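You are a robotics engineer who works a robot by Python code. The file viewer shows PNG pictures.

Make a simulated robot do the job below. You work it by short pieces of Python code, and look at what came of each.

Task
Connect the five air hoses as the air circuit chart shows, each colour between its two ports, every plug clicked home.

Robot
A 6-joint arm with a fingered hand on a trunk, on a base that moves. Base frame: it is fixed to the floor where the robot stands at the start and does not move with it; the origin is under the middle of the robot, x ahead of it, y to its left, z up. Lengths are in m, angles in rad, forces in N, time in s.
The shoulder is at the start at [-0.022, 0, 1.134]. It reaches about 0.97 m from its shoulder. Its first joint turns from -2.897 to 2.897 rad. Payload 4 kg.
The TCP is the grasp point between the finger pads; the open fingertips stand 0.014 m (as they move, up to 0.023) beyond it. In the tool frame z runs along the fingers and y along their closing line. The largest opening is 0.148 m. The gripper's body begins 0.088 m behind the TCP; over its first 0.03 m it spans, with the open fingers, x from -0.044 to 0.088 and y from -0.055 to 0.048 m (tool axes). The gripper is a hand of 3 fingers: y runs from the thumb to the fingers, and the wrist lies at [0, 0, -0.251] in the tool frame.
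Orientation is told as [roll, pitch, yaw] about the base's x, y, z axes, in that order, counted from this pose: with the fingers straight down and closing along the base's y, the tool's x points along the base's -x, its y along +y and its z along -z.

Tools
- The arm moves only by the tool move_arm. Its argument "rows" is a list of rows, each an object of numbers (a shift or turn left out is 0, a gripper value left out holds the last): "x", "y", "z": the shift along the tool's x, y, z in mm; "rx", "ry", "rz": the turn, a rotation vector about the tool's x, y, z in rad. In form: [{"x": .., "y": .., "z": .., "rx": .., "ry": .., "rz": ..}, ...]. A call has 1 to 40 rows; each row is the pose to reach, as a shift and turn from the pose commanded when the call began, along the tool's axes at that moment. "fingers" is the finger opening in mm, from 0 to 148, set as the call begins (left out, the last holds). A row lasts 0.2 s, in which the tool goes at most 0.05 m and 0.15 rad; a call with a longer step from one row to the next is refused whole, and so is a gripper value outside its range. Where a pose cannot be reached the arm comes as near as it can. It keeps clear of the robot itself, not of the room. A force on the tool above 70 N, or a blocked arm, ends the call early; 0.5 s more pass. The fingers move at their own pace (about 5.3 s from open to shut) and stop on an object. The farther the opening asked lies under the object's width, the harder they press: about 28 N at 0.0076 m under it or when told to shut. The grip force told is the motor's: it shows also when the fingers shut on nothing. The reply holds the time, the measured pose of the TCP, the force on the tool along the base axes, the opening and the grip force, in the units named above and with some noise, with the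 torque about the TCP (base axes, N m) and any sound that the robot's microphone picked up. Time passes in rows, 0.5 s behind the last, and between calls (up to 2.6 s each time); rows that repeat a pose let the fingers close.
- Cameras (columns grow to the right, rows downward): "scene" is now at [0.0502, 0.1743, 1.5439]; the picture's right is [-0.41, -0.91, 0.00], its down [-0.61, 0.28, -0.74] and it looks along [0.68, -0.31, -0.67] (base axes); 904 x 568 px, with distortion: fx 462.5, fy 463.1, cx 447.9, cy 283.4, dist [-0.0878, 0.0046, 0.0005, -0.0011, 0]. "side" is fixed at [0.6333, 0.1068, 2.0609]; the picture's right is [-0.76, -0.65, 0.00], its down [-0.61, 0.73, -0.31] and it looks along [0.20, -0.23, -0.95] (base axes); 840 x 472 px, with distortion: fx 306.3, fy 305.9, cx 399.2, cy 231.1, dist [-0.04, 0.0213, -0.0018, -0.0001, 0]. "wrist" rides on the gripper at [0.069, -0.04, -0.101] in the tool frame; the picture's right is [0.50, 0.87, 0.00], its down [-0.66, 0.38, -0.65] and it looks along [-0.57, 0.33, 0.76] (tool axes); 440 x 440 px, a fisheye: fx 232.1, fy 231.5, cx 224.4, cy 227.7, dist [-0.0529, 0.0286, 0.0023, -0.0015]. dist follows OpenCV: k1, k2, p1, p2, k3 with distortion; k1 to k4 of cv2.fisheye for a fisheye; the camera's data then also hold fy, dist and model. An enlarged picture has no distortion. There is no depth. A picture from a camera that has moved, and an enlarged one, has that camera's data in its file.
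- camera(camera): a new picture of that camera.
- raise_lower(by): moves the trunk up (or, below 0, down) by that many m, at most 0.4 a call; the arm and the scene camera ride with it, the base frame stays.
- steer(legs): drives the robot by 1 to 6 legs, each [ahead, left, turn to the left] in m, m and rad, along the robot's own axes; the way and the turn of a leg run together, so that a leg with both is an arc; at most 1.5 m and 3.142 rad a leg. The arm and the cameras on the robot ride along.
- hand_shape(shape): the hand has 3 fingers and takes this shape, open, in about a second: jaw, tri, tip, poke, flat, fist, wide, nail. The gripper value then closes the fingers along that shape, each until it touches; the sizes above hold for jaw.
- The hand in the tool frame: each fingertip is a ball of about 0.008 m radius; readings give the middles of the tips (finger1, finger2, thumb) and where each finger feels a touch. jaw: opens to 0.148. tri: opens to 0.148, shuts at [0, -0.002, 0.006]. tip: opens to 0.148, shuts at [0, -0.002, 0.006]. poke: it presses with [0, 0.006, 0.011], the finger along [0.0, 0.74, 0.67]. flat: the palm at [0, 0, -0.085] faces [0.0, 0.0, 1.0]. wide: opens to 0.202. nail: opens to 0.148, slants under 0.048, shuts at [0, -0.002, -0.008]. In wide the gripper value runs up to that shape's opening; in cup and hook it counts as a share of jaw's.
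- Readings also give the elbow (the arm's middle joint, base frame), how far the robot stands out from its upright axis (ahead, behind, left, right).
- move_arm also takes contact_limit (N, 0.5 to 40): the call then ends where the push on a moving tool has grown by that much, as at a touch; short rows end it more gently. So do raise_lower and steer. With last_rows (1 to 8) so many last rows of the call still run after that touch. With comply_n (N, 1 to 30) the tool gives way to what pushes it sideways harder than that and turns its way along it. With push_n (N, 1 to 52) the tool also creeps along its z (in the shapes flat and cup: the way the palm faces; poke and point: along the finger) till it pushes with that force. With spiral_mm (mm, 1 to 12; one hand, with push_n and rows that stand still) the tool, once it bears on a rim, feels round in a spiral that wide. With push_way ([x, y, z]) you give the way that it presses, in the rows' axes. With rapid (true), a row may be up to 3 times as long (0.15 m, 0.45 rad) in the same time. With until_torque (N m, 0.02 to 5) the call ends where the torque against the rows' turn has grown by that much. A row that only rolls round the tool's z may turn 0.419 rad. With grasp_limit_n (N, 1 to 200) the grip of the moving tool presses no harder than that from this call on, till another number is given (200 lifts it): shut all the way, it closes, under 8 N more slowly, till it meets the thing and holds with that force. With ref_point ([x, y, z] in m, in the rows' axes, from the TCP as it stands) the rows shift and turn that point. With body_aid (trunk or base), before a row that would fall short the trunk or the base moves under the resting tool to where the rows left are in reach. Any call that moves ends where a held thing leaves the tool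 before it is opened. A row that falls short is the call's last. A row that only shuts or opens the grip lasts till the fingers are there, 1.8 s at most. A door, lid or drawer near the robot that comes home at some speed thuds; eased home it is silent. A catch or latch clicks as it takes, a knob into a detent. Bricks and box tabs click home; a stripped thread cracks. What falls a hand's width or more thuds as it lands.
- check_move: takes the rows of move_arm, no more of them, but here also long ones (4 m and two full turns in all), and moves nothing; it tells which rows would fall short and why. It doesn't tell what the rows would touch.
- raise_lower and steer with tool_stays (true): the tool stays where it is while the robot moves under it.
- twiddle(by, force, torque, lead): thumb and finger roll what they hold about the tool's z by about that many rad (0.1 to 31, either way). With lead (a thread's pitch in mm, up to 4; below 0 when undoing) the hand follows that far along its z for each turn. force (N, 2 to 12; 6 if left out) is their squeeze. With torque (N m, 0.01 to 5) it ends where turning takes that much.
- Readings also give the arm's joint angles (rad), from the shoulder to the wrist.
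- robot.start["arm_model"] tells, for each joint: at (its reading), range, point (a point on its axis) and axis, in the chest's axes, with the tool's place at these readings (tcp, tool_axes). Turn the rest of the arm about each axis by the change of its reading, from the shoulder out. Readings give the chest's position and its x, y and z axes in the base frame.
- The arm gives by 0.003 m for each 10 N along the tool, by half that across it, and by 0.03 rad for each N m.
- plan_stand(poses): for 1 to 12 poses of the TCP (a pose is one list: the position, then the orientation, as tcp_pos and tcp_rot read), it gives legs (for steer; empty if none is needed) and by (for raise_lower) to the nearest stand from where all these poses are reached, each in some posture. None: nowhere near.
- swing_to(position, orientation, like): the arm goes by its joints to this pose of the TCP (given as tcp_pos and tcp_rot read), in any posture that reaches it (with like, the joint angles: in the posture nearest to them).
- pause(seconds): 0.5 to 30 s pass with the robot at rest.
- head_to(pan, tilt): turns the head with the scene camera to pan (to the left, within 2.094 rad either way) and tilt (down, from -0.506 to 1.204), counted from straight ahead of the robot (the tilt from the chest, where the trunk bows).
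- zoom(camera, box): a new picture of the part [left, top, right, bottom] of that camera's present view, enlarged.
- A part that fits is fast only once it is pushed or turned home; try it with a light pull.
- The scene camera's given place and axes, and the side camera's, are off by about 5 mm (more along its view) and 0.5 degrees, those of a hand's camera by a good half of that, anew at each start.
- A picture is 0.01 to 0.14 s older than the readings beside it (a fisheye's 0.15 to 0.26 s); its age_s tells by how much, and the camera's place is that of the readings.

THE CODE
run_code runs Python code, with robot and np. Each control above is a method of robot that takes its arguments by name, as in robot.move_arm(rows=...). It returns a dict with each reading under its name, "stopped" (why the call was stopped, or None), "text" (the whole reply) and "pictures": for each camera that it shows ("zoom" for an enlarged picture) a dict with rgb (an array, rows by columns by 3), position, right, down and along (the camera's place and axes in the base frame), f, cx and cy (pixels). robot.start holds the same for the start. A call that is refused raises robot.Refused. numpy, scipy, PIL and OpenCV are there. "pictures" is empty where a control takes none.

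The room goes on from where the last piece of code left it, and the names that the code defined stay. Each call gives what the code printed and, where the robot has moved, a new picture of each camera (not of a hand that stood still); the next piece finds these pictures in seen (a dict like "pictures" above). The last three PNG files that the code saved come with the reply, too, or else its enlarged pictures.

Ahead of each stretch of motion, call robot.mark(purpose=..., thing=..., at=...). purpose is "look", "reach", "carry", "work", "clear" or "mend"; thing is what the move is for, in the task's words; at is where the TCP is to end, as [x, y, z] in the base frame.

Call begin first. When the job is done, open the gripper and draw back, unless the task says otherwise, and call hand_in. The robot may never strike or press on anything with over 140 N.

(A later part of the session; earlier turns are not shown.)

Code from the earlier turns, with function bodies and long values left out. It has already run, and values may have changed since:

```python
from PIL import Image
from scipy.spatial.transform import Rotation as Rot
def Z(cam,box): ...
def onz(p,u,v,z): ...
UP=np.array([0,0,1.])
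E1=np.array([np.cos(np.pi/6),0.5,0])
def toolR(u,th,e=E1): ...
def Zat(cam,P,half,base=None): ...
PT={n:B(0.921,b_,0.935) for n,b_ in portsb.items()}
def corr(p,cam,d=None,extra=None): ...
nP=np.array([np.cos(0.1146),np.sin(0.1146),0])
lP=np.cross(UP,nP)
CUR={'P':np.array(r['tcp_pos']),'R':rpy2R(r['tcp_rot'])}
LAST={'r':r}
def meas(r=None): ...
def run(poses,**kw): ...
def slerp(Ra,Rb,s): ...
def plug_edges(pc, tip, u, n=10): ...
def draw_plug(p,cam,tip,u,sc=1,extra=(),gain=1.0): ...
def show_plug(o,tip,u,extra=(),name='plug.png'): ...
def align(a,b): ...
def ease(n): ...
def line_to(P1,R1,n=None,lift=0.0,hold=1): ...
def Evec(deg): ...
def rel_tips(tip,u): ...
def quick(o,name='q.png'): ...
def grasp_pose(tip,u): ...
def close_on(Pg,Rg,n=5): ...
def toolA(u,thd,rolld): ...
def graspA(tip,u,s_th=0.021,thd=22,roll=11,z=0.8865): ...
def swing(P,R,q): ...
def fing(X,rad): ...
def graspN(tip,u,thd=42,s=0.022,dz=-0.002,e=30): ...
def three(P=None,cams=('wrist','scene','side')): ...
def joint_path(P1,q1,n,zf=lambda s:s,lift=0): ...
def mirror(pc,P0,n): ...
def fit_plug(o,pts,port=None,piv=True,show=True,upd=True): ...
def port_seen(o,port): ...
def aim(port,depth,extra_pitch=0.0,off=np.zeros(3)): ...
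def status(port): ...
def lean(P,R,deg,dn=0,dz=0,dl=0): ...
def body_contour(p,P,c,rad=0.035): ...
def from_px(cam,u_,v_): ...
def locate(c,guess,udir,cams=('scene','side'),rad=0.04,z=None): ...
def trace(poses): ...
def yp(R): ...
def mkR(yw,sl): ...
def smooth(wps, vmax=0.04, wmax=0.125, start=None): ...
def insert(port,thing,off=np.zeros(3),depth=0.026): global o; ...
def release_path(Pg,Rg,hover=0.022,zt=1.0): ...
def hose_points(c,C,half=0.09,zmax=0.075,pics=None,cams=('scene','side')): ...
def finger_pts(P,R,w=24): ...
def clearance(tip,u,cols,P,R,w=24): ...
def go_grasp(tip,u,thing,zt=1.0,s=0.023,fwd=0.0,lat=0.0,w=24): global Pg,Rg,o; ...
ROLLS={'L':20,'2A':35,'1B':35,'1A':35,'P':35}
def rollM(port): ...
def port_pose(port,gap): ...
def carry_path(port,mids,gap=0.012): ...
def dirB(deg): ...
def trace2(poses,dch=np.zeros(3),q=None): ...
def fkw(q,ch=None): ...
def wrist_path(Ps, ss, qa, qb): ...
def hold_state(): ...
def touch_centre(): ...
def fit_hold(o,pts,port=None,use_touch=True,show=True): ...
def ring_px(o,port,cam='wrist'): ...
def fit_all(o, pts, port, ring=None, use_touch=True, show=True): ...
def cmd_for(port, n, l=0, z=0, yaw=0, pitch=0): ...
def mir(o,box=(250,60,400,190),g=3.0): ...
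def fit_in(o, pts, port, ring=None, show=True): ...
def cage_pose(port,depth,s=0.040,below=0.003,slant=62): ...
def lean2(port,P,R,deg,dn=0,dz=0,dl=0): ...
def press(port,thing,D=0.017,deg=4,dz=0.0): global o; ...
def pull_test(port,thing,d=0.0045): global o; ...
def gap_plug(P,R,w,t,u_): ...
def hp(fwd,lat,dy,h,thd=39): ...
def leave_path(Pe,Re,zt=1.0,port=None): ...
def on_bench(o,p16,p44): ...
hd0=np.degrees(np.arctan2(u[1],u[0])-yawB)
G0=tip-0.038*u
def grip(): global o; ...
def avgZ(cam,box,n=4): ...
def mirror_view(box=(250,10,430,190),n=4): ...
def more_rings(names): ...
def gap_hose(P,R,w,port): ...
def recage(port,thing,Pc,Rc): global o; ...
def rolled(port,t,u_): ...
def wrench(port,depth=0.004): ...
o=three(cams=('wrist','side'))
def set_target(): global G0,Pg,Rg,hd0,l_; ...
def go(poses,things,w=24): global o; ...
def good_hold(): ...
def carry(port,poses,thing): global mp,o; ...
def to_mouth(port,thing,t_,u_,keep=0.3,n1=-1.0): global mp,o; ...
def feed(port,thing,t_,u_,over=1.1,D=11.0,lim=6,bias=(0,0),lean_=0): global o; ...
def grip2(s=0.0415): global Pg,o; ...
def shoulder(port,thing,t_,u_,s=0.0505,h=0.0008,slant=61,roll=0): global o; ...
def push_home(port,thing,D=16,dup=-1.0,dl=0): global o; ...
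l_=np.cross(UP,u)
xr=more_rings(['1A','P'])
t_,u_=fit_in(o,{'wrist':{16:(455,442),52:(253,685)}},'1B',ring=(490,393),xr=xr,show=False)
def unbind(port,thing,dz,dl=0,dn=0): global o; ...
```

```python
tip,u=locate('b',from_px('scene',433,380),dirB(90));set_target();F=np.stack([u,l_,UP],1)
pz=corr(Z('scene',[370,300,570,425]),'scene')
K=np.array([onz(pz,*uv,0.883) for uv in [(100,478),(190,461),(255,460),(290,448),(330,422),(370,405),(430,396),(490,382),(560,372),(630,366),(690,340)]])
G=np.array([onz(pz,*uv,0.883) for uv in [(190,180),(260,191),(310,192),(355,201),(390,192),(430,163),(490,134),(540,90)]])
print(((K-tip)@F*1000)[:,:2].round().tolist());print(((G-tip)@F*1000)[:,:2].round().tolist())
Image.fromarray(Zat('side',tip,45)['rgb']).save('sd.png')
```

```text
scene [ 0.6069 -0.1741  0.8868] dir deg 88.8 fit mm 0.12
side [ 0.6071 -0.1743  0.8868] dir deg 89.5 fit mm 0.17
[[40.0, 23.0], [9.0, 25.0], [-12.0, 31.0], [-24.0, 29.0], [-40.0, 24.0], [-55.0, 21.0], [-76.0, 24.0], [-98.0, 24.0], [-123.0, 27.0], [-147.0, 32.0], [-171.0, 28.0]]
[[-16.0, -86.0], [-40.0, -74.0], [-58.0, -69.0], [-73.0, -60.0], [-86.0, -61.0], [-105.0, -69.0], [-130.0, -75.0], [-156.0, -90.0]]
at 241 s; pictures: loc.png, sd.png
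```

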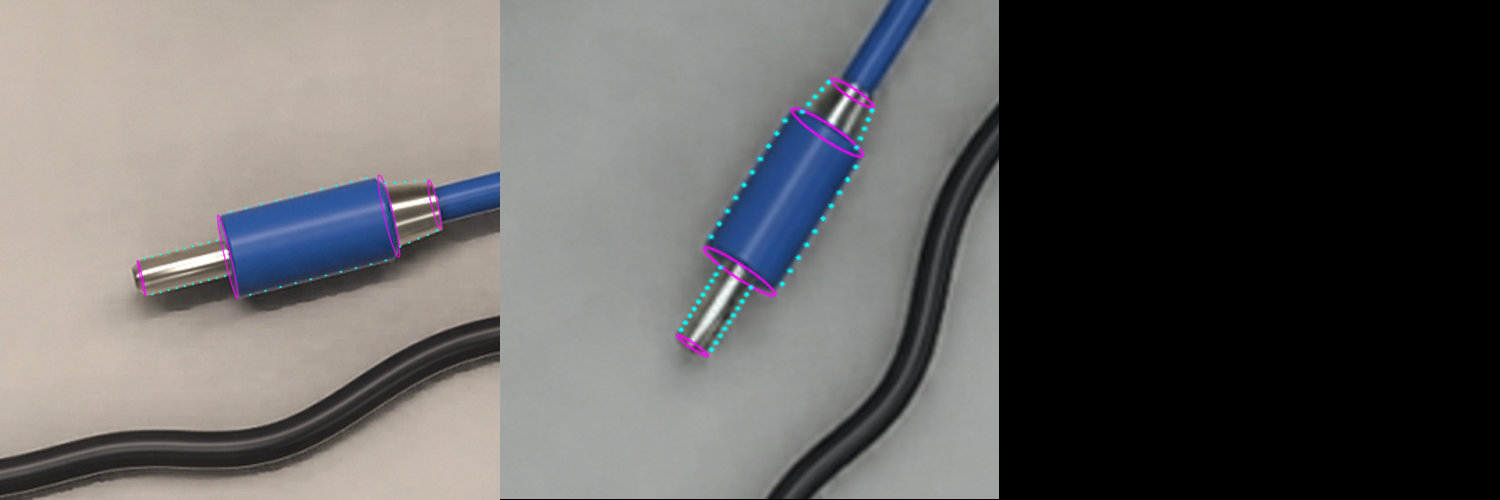

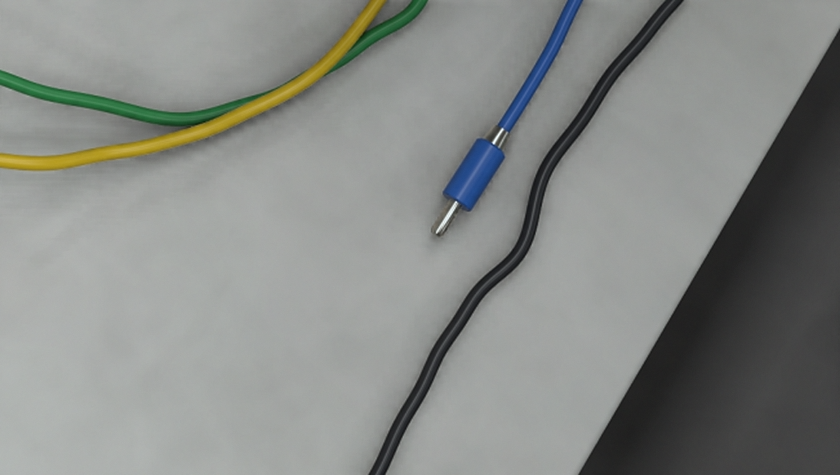

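```python
def dense(X): return np.concatenate([np.linspace(a,b,12) for a,b in zip(X,X[1:])])
Kd,Gd=dense(K),dense(G)
def gaps(P,R,w):
    pts=np.concatenate([dense(p) for p in finger_pts(P,R,w).values()])
    return [round(float(np.linalg.norm(pts[:,None]-H[None],axis=2).min()*1000-11.5),1) for H in (Kd,Gd)]
for lat in (-18,-22,-26,-30):
    for dy in (-4,-10,-16):
        print(lat,dy,'open22',gaps(*hp(-3,lat,dy,2.3),22),'closed',gaps(*hp(-3,lat,dy,0.8),13))
print('start')
for thd in (39,30,22,15):
  for dy in (0,15):
    for fwd in (0,14):
        ud=dirB(hd0+dy);R=toolR(ud,np.radians(thd));P=G0+(fwd-3)/1000*u+0.005*UP-R@(-0.0098*E1+np.array([0,0,-0.008]))
        print(thd,dy,fwd,gaps(P,R,22),{k:((p[[0,7]]-tip)@F*1000).round().tolist() for k,p in finger_pts(P,R,22).items()})
```

```text
-18 -4 open22 [-4.6, 1.6] closed [-2.2, 3.3]
-18 -10 open22 [-4.8, 1.9] closed [-2.6, 3.9]
-18 -16 open22 [-4.8, 3.2] closed [-2.7, 5.6]
-22 -4 open22 [-2.1, -0.4] closed [0.4, 1.5]
-22 -10 open22 [-2.5, -0.2] closed [-0.4, 1.8]
-22 -16 open22 [-2.6, 0.4] closed [-0.6, 2.7]
-26 -4 open22 [0.8, -2.4] closed [3.2, -0.4]
-26 -10 open22 [-0.1, -2.3] closed [1.9, -0.2]
-26 -16 open22 [-0.4, -1.9] closed [1.5, 0.3]
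-30 -4 open22 [3.8, -4.4] closed [6.1, -2.2]
-30 -10 open22 [2.3, -4.4] closed [4.5, -2.1]
-30 -16 open22 [1.9, -4.1] closed [3.6, -1.7]
start
39 0 0 [-4.8, 12.2] {'f1': [[-17.0, 0.0, 21.0], [-5.0, 0.0, 40.0]], 'f2': [[-39.0, -17.0, 3.0], [-52.0, -35.0, 2.0]], 'th': [[-39.0, 17.0, 3.0], [-52.0, 35.0, 2.0]]}
39 0 14 [-4.9, 15.4] {'f1': [[-3.0, 0.0, 21.0], [9.0, 0.0, 40.0]], 'f2': [[-25.0, -17.0, 3.0], [-38.0, -35.0, 2.0]], 'th': [[-25.0, 17.0, 3.0], [-38.0, 35.0, 2.0]]}
39 15 0 [-4.8, 12.0] {'f1': [[-17.0, 6.0, 21.0], [-7.0, 9.0, 40.0]], 'f2': [[-35.0, -16.0, 3.0], [-43.0, -36.0, 2.0]], 'th': [[-44.0, 17.0, 3.0], [-61.0, 31.0, 2.0]]}
39 15 14 [-4.9, 15.1] {'f1': [[-3.0, 6.0, 21.0], [7.0, 9.0, 40.0]], 'f2': [[-21.0, -16.0, 3.0], [-29.0, -36.0, 2.0]], 'th': [[-30.0, 17.0, 3.0], [-47.0, 31.0, 2.0]]}
30 0 0 [-4.4, 15.7] {'f1': [[-14.0, -0.0, 17.0], [-0.0, -0.0, 34.0]], 'f2': [[-40.0, -17.0, 3.0], [-52.0, -35.0, 4.0]], 'th': [[-40.0, 17.0, 3.0], [-52.0, 35.0, 4.0]]}
30 0 14 [-4.1, 20.0] {'f1': [[-0.0, -0.0, 17.0], [14.0, -0.0, 34.0]], 'f2': [[-26.0, -17.0, 3.0], [-38.0, -35.0, 4.0]], 'th': [[-26.0, 17.0, 3.0], [-38.0, 35.0, 4.0]]}
30 15 0 [-4.3, 16.6] {'f1': [[-15.0, 7.0, 17.0], [-2.0, 11.0, 34.0]], 'f2': [[-35.0, -16.0, 3.0], [-43.0, -36.0, 4.0]], 'th': [[-44.0, 17.0, 3.0], [-61.0, 31.0, 4.0]]}
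30 15 14 [-4.1, 19.8] {'f1': [[-1.0, 7.0, 17.0], [12.0, 11.0, 34.0]], 'f2': [[-21.0, -16.0, 3.0], [-29.0, -36.0, 4.0]], 'th': [[-30.0, 17.0, 3.0], [-47.0, 31.0, 4.0]]}
22 0 0 [-4.0, 18.5] {'f1': [[-13.0, 0.0, 14.0], [3.0, 0.0, 28.0]], 'f2': [[-40.0, -17.0, 3.0], [-52.0, -35.0, 6.0]], 'th': [[-40.0, 17.0, 3.0], [-52.0, 35.0, 6.0]]}
22 0 14 [-3.4, 23.4] {'f1': [[1.0, 0.0, 14.0], [17.0, 0.0, 28.0]], 'f2': [[-26.0, -17.0, 3.0], [-38.0, -35.0, 6.0]], 'th': [[-26.0, 17.0, 3.0], [-38.0, 35.0, 6.0]]}
22 15 0 [-3.9, 20.0] {'f1': [[-14.0, 7.0, 14.0], [2.0, 11.0, 28.0]], 'f2': [[-36.0, -16.0, 3.0], [-43.0, -36.0, 6.0]], 'th': [[-44.0, 17.0, 3.0], [-61.0, 31.0, 6.0]]}
22 15 14 [-3.4, 23.3] {'f1': [[0.0, 7.0, 14.0], [16.0, 11.0, 28.0]], 'f2': [[-22.0, -16.0, 3.0], [-29.0, -36.0, 6.0]], 'th': [[-30.0, 17.0, 3.0], [-47.0, 31.0, 6.0]]}
15 0 0 [-3.7, 20.5] {'f1': [[-12.0, 0.0, 10.0], [6.0, 0.0, 23.0]], 'f2': [[-40.0, -17.0, 3.0], [-52.0, -35.0, 7.0]], 'th': [[-40.0, 17.0, 3.0], [-52.0, 35.0, 7.0]]}
15 0 14 [-2.8, 25.7] {'f1': [[2.0, 0.0, 10.0], [20.0, 0.0, 23.0]], 'f2': [[-26.0, -17.0, 3.0], [-38.0, -35.0, 7.0]], 'th': [[-26.0, 17.0, 3.0], [-38.0, 35.0, 7.0]]}
15 15 0 [-3.6, 22.6] {'f1': [[-13.0, 7.0, 10.0], [4.0, 12.0, 23.0]], 'f2': [[-36.0, -16.0, 3.0], [-43.0, -36.0, 7.0]], 'th': [[-45.0, 16.0, 3.0], [-61.0, 31.0, 7.0]]}
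15 15 14 [-2.9, 25.8] {'f1': [[1.0, 7.0, 10.0], [18.0, 12.0, 23.0]], 'f2': [[-22.0, -16.0, 3.0], [-29.0, -36.0, 7.0]], 'th': [[-31.0, 16.0, 3.0], [-47.0, 31.0, 7.0]]}
at 241 s; pictures: none, as the robot has not moved
```

```python
sw=[(6,1,0,26,31),(6,1,0,16,31),(6,0,-1,10.5,31),(5,-5,-3,9,31),(3,-12,-6,9,31),(0,-19,-9,9,32),(-3,-25,-11,8,34),(-5,-27,-12,5,38)]
poses=leave_path(*hp(*sw[0]),port='1B',zt=0.99)+[hp(*a) for a in sw[1:]]
assert trace(poses)
go(poses,('red hose plug in 1B','other blue hose plug'),w=23)
```

```text
rows 31 ok True q end [ 0.1   0.55  0.    2.13 -1.87 -0.71  1.59] max dq [0.05 0.07 0.   0.06 0.22 0.06 0.16] q5 -0.83 -0.63 step 0.025 0.107
t: 242.3 | tcp_pos: [0.8946, -0.1937, 0.9777] | tcp_rot: [1.002, 0.473, -1.92] | contact_force: [0.2, 0.7, 0.3] | wrist_torque: [0.0, 0.01, 0.02] | width: 0.0227 | gripper_force: 0.1 | fingertips: [[0.0166, 0.0101, -0.0082], [-0.0162, 0.0097, -0.007], [-0.0003, -0.0201, -0.0072]] | joint angles: [-0.059, 0.593, 0.0, 1.97, 0.372, -0.637, 0.354] | joints allow a turn about the tool's z of: [2.618, -3.316] | chest position: [0.1924, -0.2657, 1.1376]
  err mm [-0.9738 -1.555  -1.2492] rot [-0.002   0.0042 -0.0017]
t: 247.8 | tcp_pos: [0.6525, -0.1025, 0.8931] | tcp_rot: [0.375, 0.557, -1.044] | contact_force: [-1.2, 0.4, 1.7] | wrist_torque: [-0.06, -0.06, -0.03] | width: 0.0226 | gripper_force: 0.1 | fingertips: [[0.0166, 0.0101, -0.0082], [-0.016, 0.0105, -0.0086], [-0.0003, -0.0201, -0.0072]] | joint angles: [0.103, 0.548, 0.0, 2.129, -1.864, -0.702, 1.583] | joints allow a turn about the tool's z of: [1.396, -4.538] | chest position: [0.1922, -0.2657, 1.1376]
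  err mm [-0.2795 -1.178  -0.0769] rot [-0.0035 -0.0046 -0.0014]
f1 [-24.6 -31.3  24.7] None
f2 [-50.  -43.    7.9] None
th [-43.3  -9.3   5.6] None
at 248 s; pictures: scene, wrist, side, w.png, plug.png
```

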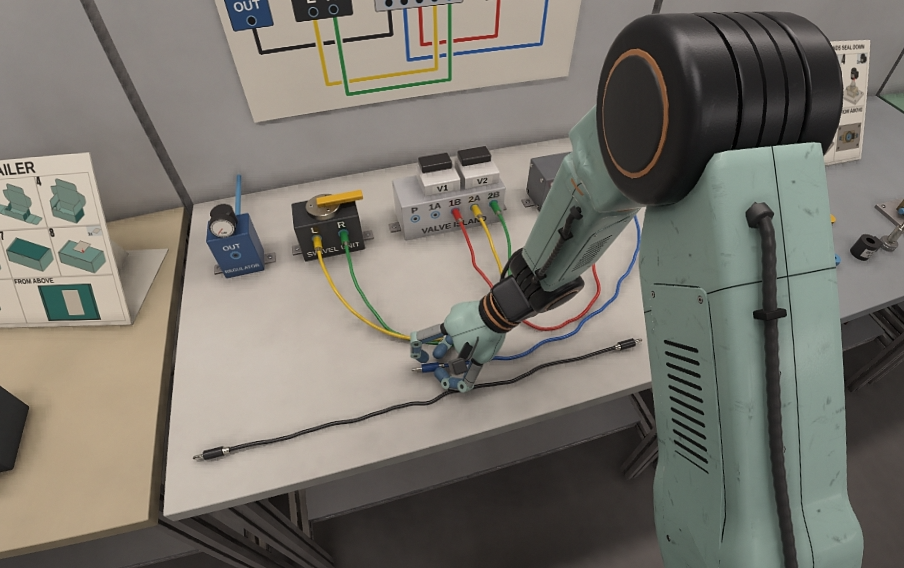

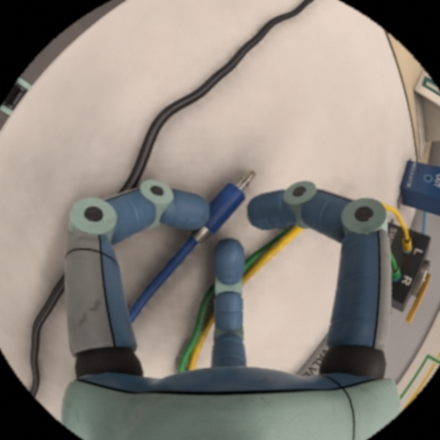

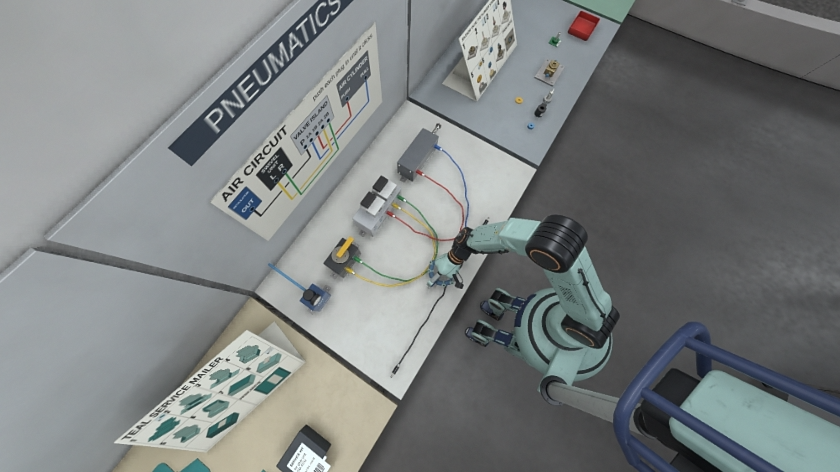

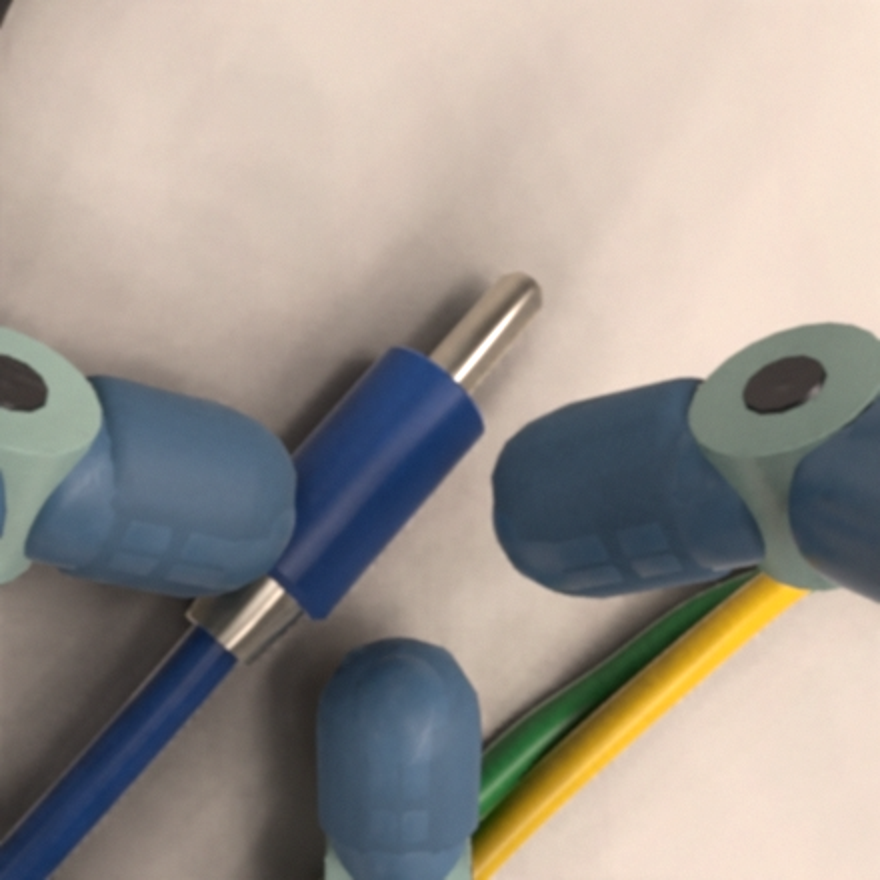

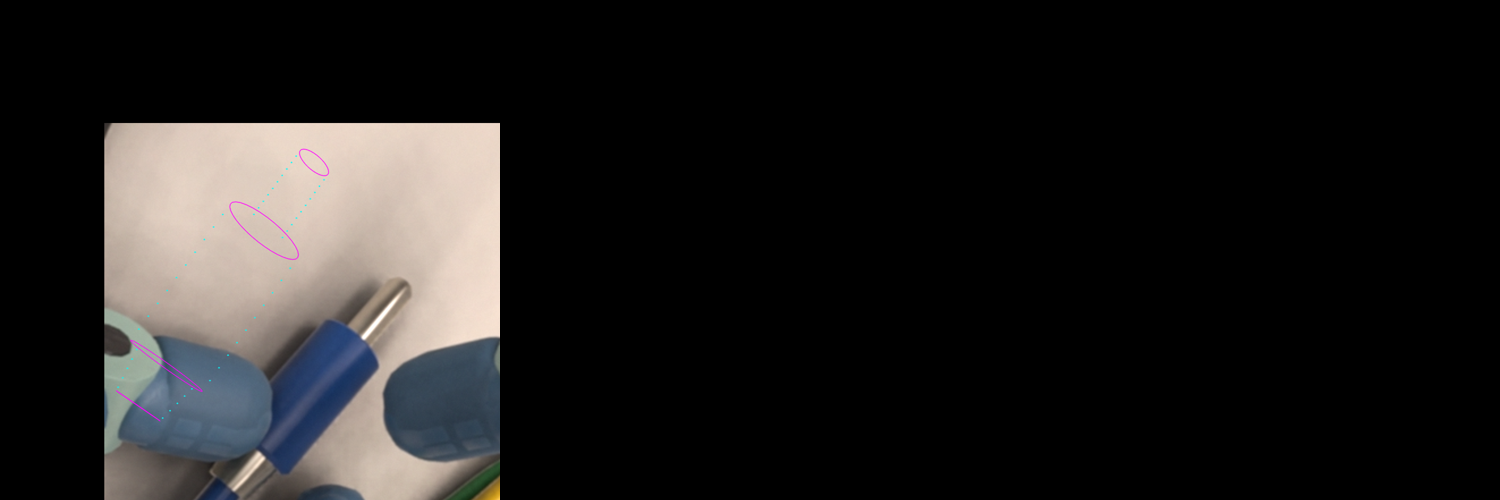

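```python
Pg,Rg=hp(-5,-27,-10,0,38)
tip,u=on_bench(o,(437,391),(281,577));l_=np.cross(UP,u)
robot.mark(purpose='reach',thing='other blue hose plug',at=Pg.tolist())
grip2(s=0.042)
```

```text
tip [ 0.637  -0.1472  0.8868] len 26.5 heading 83.2 hand 76.7
f1 [-21.7  -4.   24.7] None
f2 [-45.7 -18.3   7.9] None
th [-42.6  15.9   5.6] None
shift 2.2 1.2
t: 249.8 | tcp_pos: [0.6515, -0.1037, 0.889] | tcp_rot: [0.373, 0.551, -1.016] | contact_force: [0.1, -3.2, 12.6] | mean force: [0.5, -2.49, 12.84] | wrist_torque: [-0.21, -0.24, -0.08] | width: 0.0112 | gripper_force: 7.6 | fingertips: [[0.0072, 0.0028, -0.0104], [-0.0101, 0.0095, -0.0092], [0.0006, -0.0147, -0.0079]] | touch: [[0.0003, 0.0012, -0.0042], [-0.0085, 0.0036, -0.0009], [-0.0047, -0.0095, -0.0021]] | joint angles: [0.099, 0.56, 0.0, 2.119, -1.885, -0.702, 1.578] | joints allow a turn about the tool's z of: [1.396, -4.538] | chest position: [0.1928, -0.2667, 1.1387]
  err mm [-0.1794 -4.6064  3.3231] rot [-0.0094 -0.0064 -0.0073]
f1 [-33.3  -0.3  15.1] [-35.1  -2.3   6.1]
f2 [-42.9 -14.1   7.2] [-38.6  -8.5  -0.4]
th [-42.3  12.2   4.2] [-40.9   4.9  -1.5]
f1 r,z 7.6 -10.4 touch [True, True, True] w 0.0112
at 250 s; pictures: scene, wrist, side, plug.png, w.png
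```

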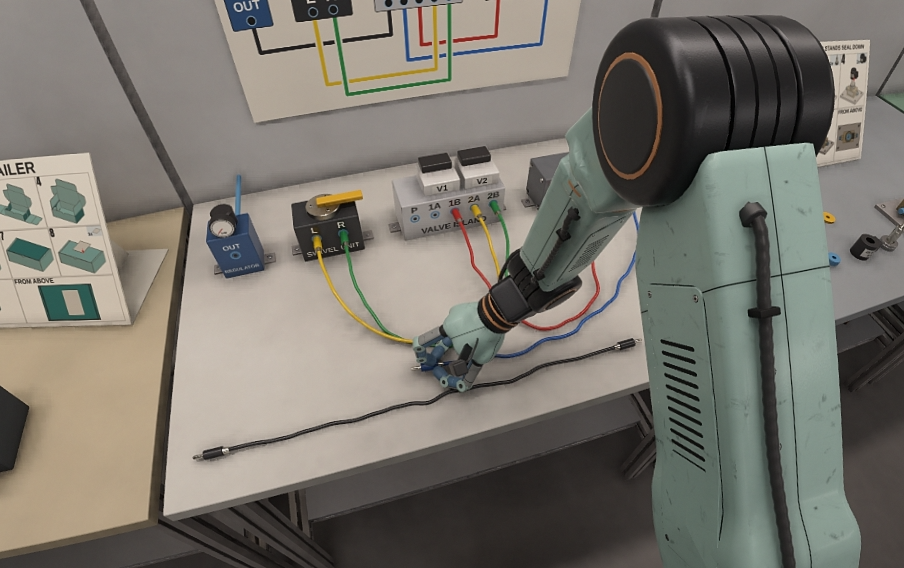

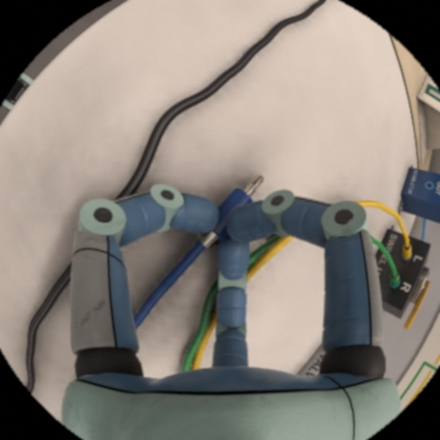

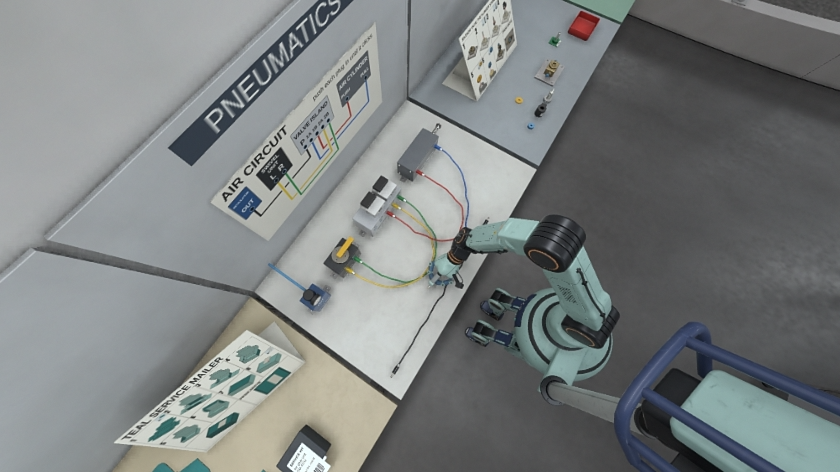

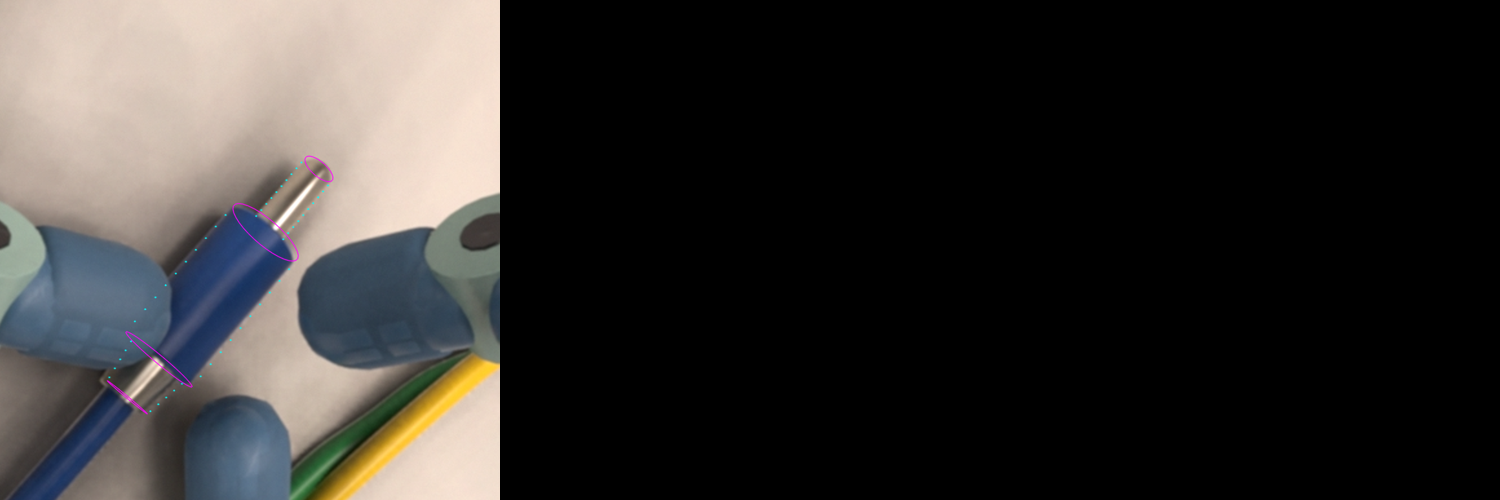

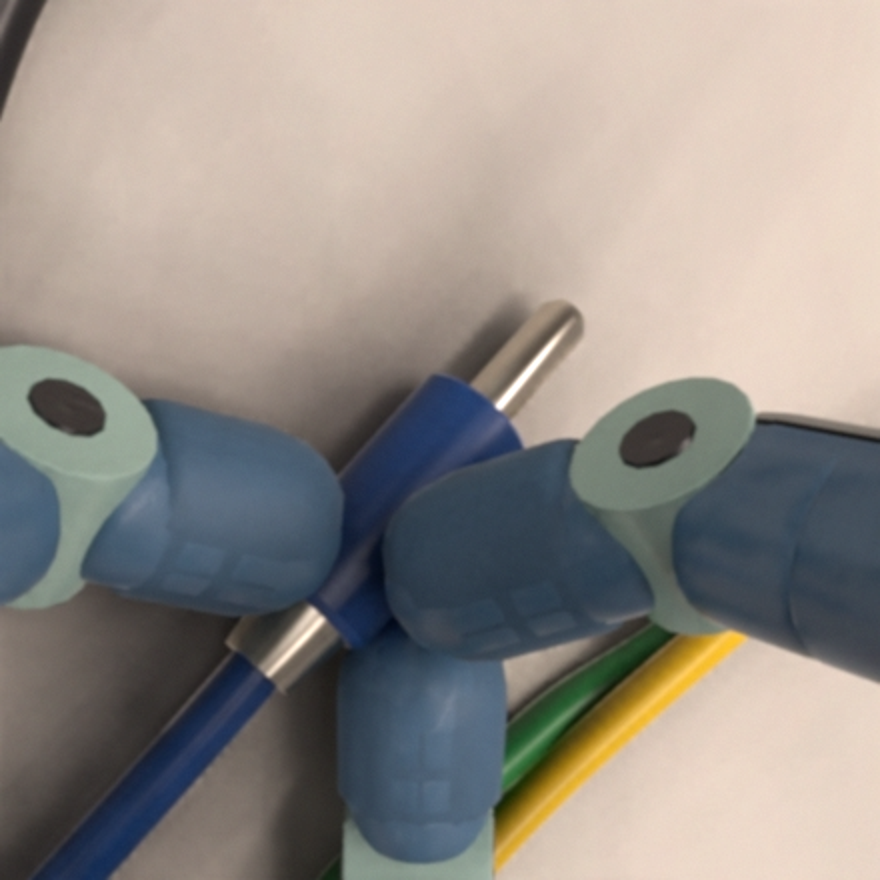

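```python
Pm,Rm=meas();print('now',gaps(Pm,Rm,13))
for fw in (0,8,15,22):
    print(fw,[(la,gaps(Pm+(fw*u+la*l_)/1000-0.001*UP,Rm,13),gaps(Pm+(fw*u+la*l_)/1000,Rm,19)) for la in (-2,1,4,7)])
```

```text
now [2.0, -0.8]
0 [(-2, [2.6, -2.7], [1.2, -4.2]), (1, [0.6, -1.0], [-0.9, -2.5]), (4, [-1.4, 0.6], [-2.9, -0.8]), (7, [-3.2, 2.6], [-4.7, 1.1])]
8 [(-2, [2.9, -0.8], [1.7, -2.3]), (1, [1.3, 0.8], [0.0, -0.6]), (4, [-0.3, 2.4], [-1.7, 1.1]), (7, [-2.0, 4.0], [-3.4, 2.8])]
15 [(-2, [4.0, 0.8], [2.8, -0.6]), (1, [2.3, 2.4], [1.1, 1.1]), (4, [0.7, 4.0], [-0.6, 2.7]), (7, [-0.9, 5.6], [-2.3, 4.4])]
22 [(-2, [5.0, 1.9], [3.9, 0.4]), (1, [3.4, 3.8], [2.2, 2.4]), (4, [1.8, 5.6], [0.6, 4.4]), (7, [0.3, 7.2], [-0.9, 6.1])]
at 250 s; pictures: none, as the robot has not moved
```

```python
Pg_old=Pg.copy();Pg=Pg+(0.017*u+0.0005*l_)
poses=[(Pg_old+0.002*UP,Rg),(Pg_old+0.005*UP+0.004*u,Rg),(Pg+0.005*UP-0.004*u,Rg),(Pg+0.002*UP,Rg),(Pg-0.001*UP,Rg),(Pg-0.003*UP,Rg),(Pg-0.003*UP,Rg)]
robot.mark(purpose='mend',thing='other blue hose plug',at=Pg.tolist())
r=run(poses,grasp_limit_n=6);tip=tip+0.02*u;rel_tips(tip,u);hold_state();o=three(cams=('wrist',));quick(o)
```

```text
t: 251.4 | tcp_pos: [0.6507, -0.0829, 0.8893] | tcp_rot: [0.375, 0.563, -1.008] | contact_force: [-0.3, -0.6, 12.9] | wrist_torque: [-0.05, -0.03, -0.04] | width: 0.0102 | gripper_force: 6.5 | fingertips: [[0.0063, 0.0036, -0.0118], [-0.01, 0.0101, -0.0086], [0.0006, -0.0147, -0.0079]] | touch: [[0.0007, -0.0003, -0.005], [-0.0075, 0.0027, -0.0009], [-0.0041, -0.0102, -0.0019]] | joint angles: [0.059, 0.567, 0.0, 2.11, -1.862, -0.7, 1.588] | joints allow a turn about the tool's z of: [1.396, -4.538] | chest position: [0.1928, -0.2664, 1.1388]
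  err mm [-0.0351 -0.7969  4.1231] rot [ 0.0017 -0.0015 -0.0004]
f1 [-33.9  -0.6  16.3] [-35.    0.1   6.7]
f2 [-41.4 -13.9   7.1] [-37.3  -6.5   0. ]
th [-41.6  13.    4.5] [-39.8   6.6  -1.4]
f1 r,z 7.3 -11.799999999999999 touch [True, True, True] w 0.0102
at 251 s; pictures: scene, wrist, side, w.png
```

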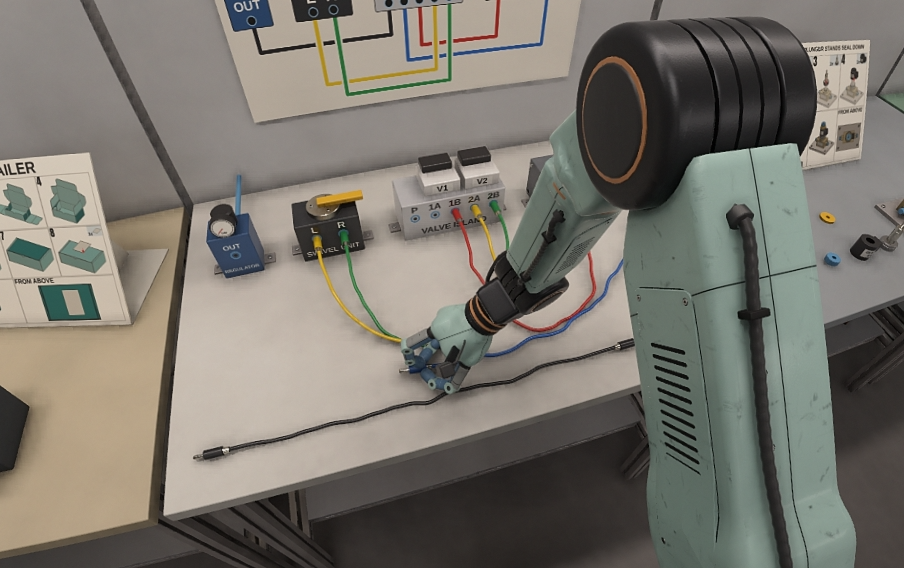

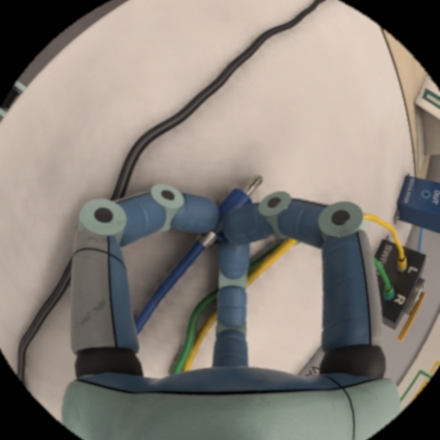

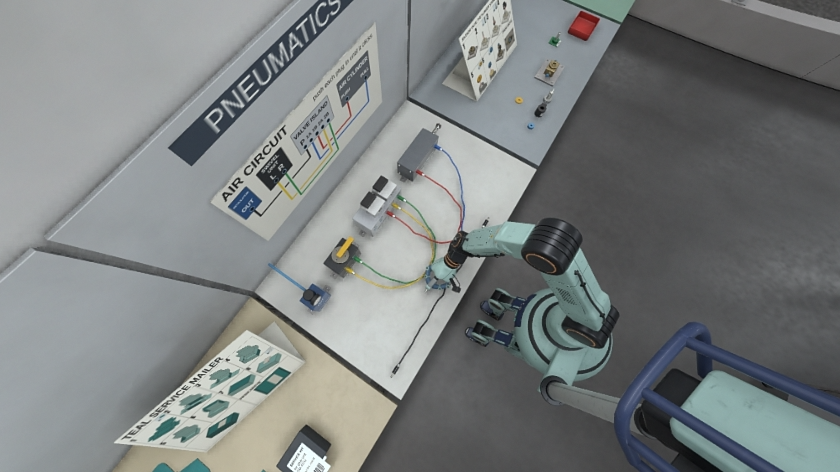

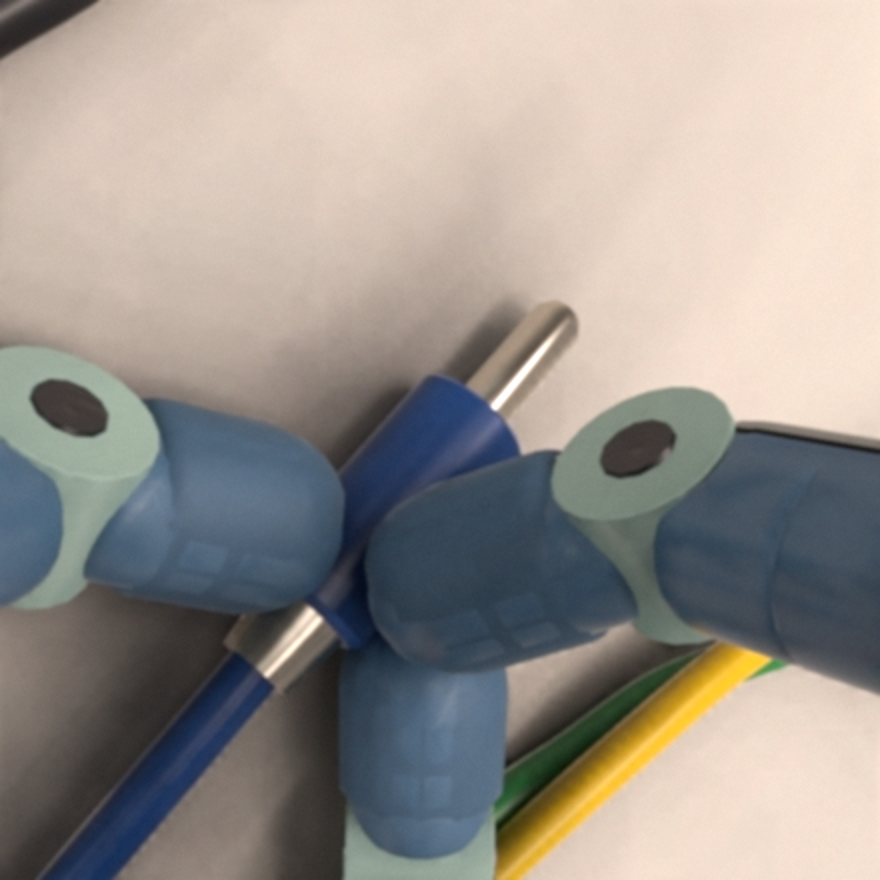

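```python
r=run([(Pg+0.0005*UP,Rg),(Pg+0.0015*UP,Rg),(Pg+0.0015*UP,Rg)],fingers=19)
o=three(cams=('wrist',));quick(o);rel_tips(tip,u)
```

```text
t: 252.4 | tcp_pos: [0.6504, -0.0832, 0.8895] | tcp_rot: [0.376, 0.559, -1.008] | contact_force: [0.2, 0.6, 1.3] | wrist_torque: [-0.05, -0.06, -0.01] | width: 0.0192 | gripper_force: 0.0 | fingertips: [[0.0158, 0.0087, -0.0082], [-0.0149, 0.0089, -0.0075], [-0.0003, -0.0178, -0.0081]] | touch: [-, -, [-0.0044, -0.0423, -0.0076]] | joint angles: [0.059, 0.562, 0.0, 2.112, -1.866, -0.698, 1.593] | joints allow a turn about the tool's z of: [1.396, -4.538] | chest position: [0.1933, -0.2662, 1.1387]
  err mm [-0.3686 -1.0591 -0.1769] rot [-0.0012 -0.0044 -0.0009]
f1 [-23.4  -0.7  20.3] None
f2 [-44.9 -14.8   3.5] None
th [-43.7  15.6   3.4] [-54.5  35.6  -6.8]
at 252 s; pictures: scene, wrist, side, w.png
```

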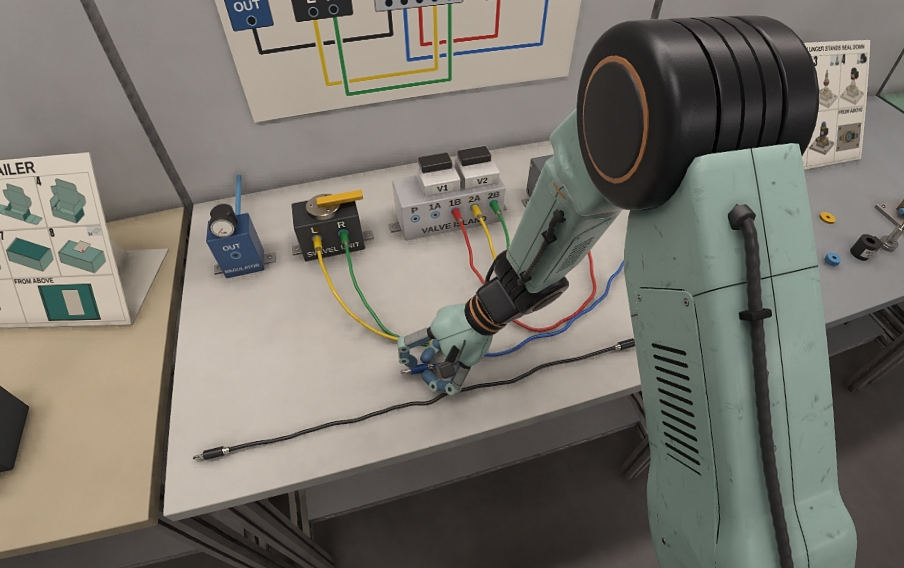

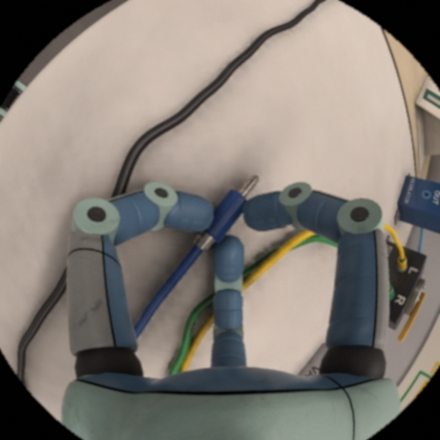

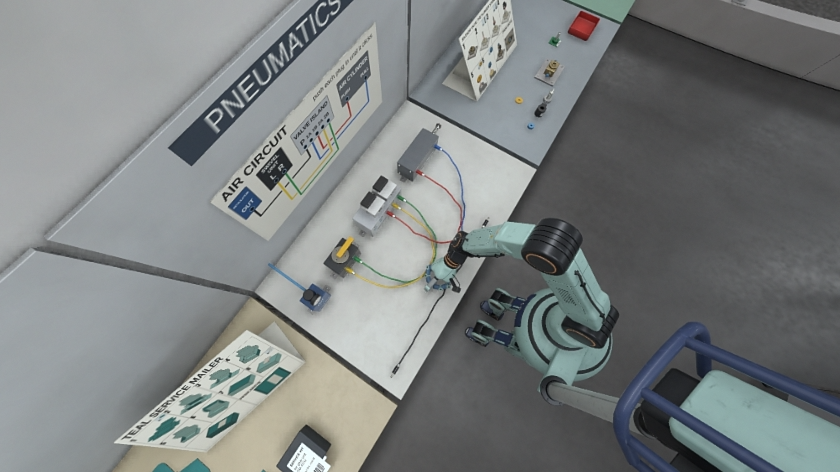

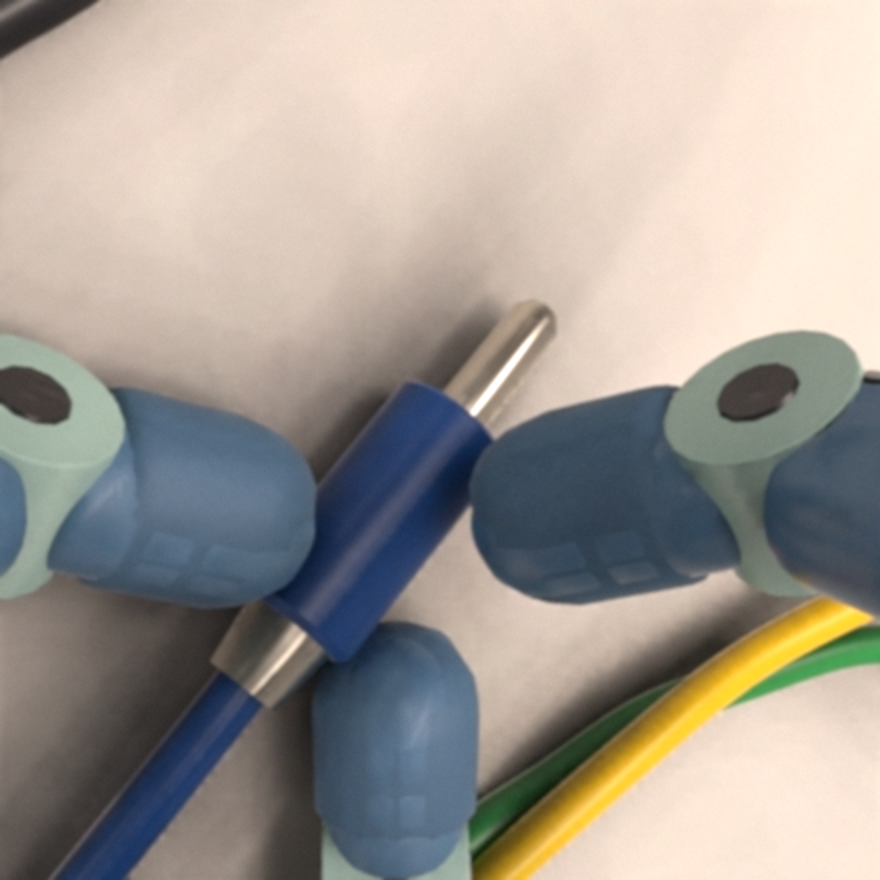

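```python
tip,u=on_bench(o,(449,419),(300,617));l_=np.cross(UP,u)
dy=np.arctan2(u[1],u[0])-yp(Rg)[0];Q=Rot.from_rotvec(UP*np.clip(dy,-0.1,0.1)).as_matrix();Gp=tip-0.039*u;Pg=Gp+Q@(Pg-Gp);Rg=Q@Rg
r=run([(Pg-UP*h,Rg) for h in (-0.001,0.001,0.0025,0.0025,0.0025,0.0025)],fingers=0,grasp_limit_n=7)
rel_tips(tip,u);hold_state();o=three(cams=('wrist',));quick(o)
ROLLS['1A']=14
if good_hold() and np.array(LAST['r']['fingertips'][0])@E1>0.0085:
    poses=carry_path('1A',[(0.73,-0.16,0.975,0.33,46),(0.84,-0.235,0.962,0.8,48)],gap=0.010)
    assert trace(poses)
    r=carry('1A',poses,'other blue hose plug')
```

```text
tip [ 0.6355 -0.1291  0.8868] len 26.7 heading 88.4 hand 78.8
f1 [-21.6  -2.4  20.3] None
f2 [-44.3 -14.4   3.5] None
th [-40.3  15.7   3.4] [-49.1  36.6  -6.8]
t: 253.7 | tcp_pos: [0.65, -0.0839, 0.8888] | tcp_rot: [0.371, 0.559, -0.913] | contact_force: [-0.9, 0.2, 9.8] | mean force: [-0.73, 0.4, 9.68] | wrist_torque: [-0.04, -0.01, -0.04] | width: 0.0109 | gripper_force: 7.2 | fingertips: [[0.0088, 0.0054, -0.0113], [-0.0119, 0.0086, -0.0081], [0.0003, -0.0134, -0.0078]] | touch: [[0.0028, 0.0026, -0.0028], [-0.0098, 0.0027, -0.0011], [-0.005, -0.0079, -0.0017]] | joint angles: [0.063, 0.583, 0.0, 2.063, -1.979, -0.74, 1.614] | joints allow a turn about the tool's z of: [1.396, -4.538] | chest position: [0.1929, -0.2664, 1.1387]
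  err mm [ 0.0921 -1.8493  3.1231] rot [-0.0034 -0.0011 -0.0032]
f1 [-30.1  -1.2  17.3] [-30.2  -1.8   6.5]
f2 [-41.9 -13.6   4.7] [-38.1  -7.7  -1.5]
th [-40.4  11.5   4.2] [-38.6   4.   -1.7]
f1 r,z 10.3 -11.299999999999999 touch [True, True, True] w 0.0109
rows 26 ok True q end [-0.12  0.68  0.    1.73  1.   -0.33 -0.02] max dq [0.02 0.04 0.   0.06 0.28 0.05 0.22] q5 -0.78 -0.3 step 0.019 0.083
t: 259.2 | tcp_pos: [0.9133, -0.1624, 0.9357] | tcp_rot: [0.684, 0.501, -2.23] | contact_force: [0.1, 0.6, -0.2] | wrist_torque: [-0.05, 0.01, -0.03] | width: 0.0075 | gripper_force: 6.5 | fingertips: [[0.0045, 0.0034, -0.0124], [-0.0126, 0.009, -0.0075], [-0.0009, -0.0132, -0.0071]] | touch: [[-0.0009, 0.0013, -0.0052], [-0.0106, 0.0027, -0.0012], [-0.0043, -0.0089, -0.0011]] | joint angles: [-0.117, 0.679, 0.0, 1.73, 1.0, -0.33, -0.017] | joints allow a turn about the tool's z of: [2.967, -2.967] | chest position: [0.1933, -0.2663, 1.1387]
  err mm [-1.5984 -1.4822  0.1906] rot [ 0.0027 -0.0008 -0.0027]
f1 r,z 5.6 -12.4 touch [True, True, True] w 0.0075
at 259 s; pictures: scene, wrist, side, w.png, sd.png, m.png
```

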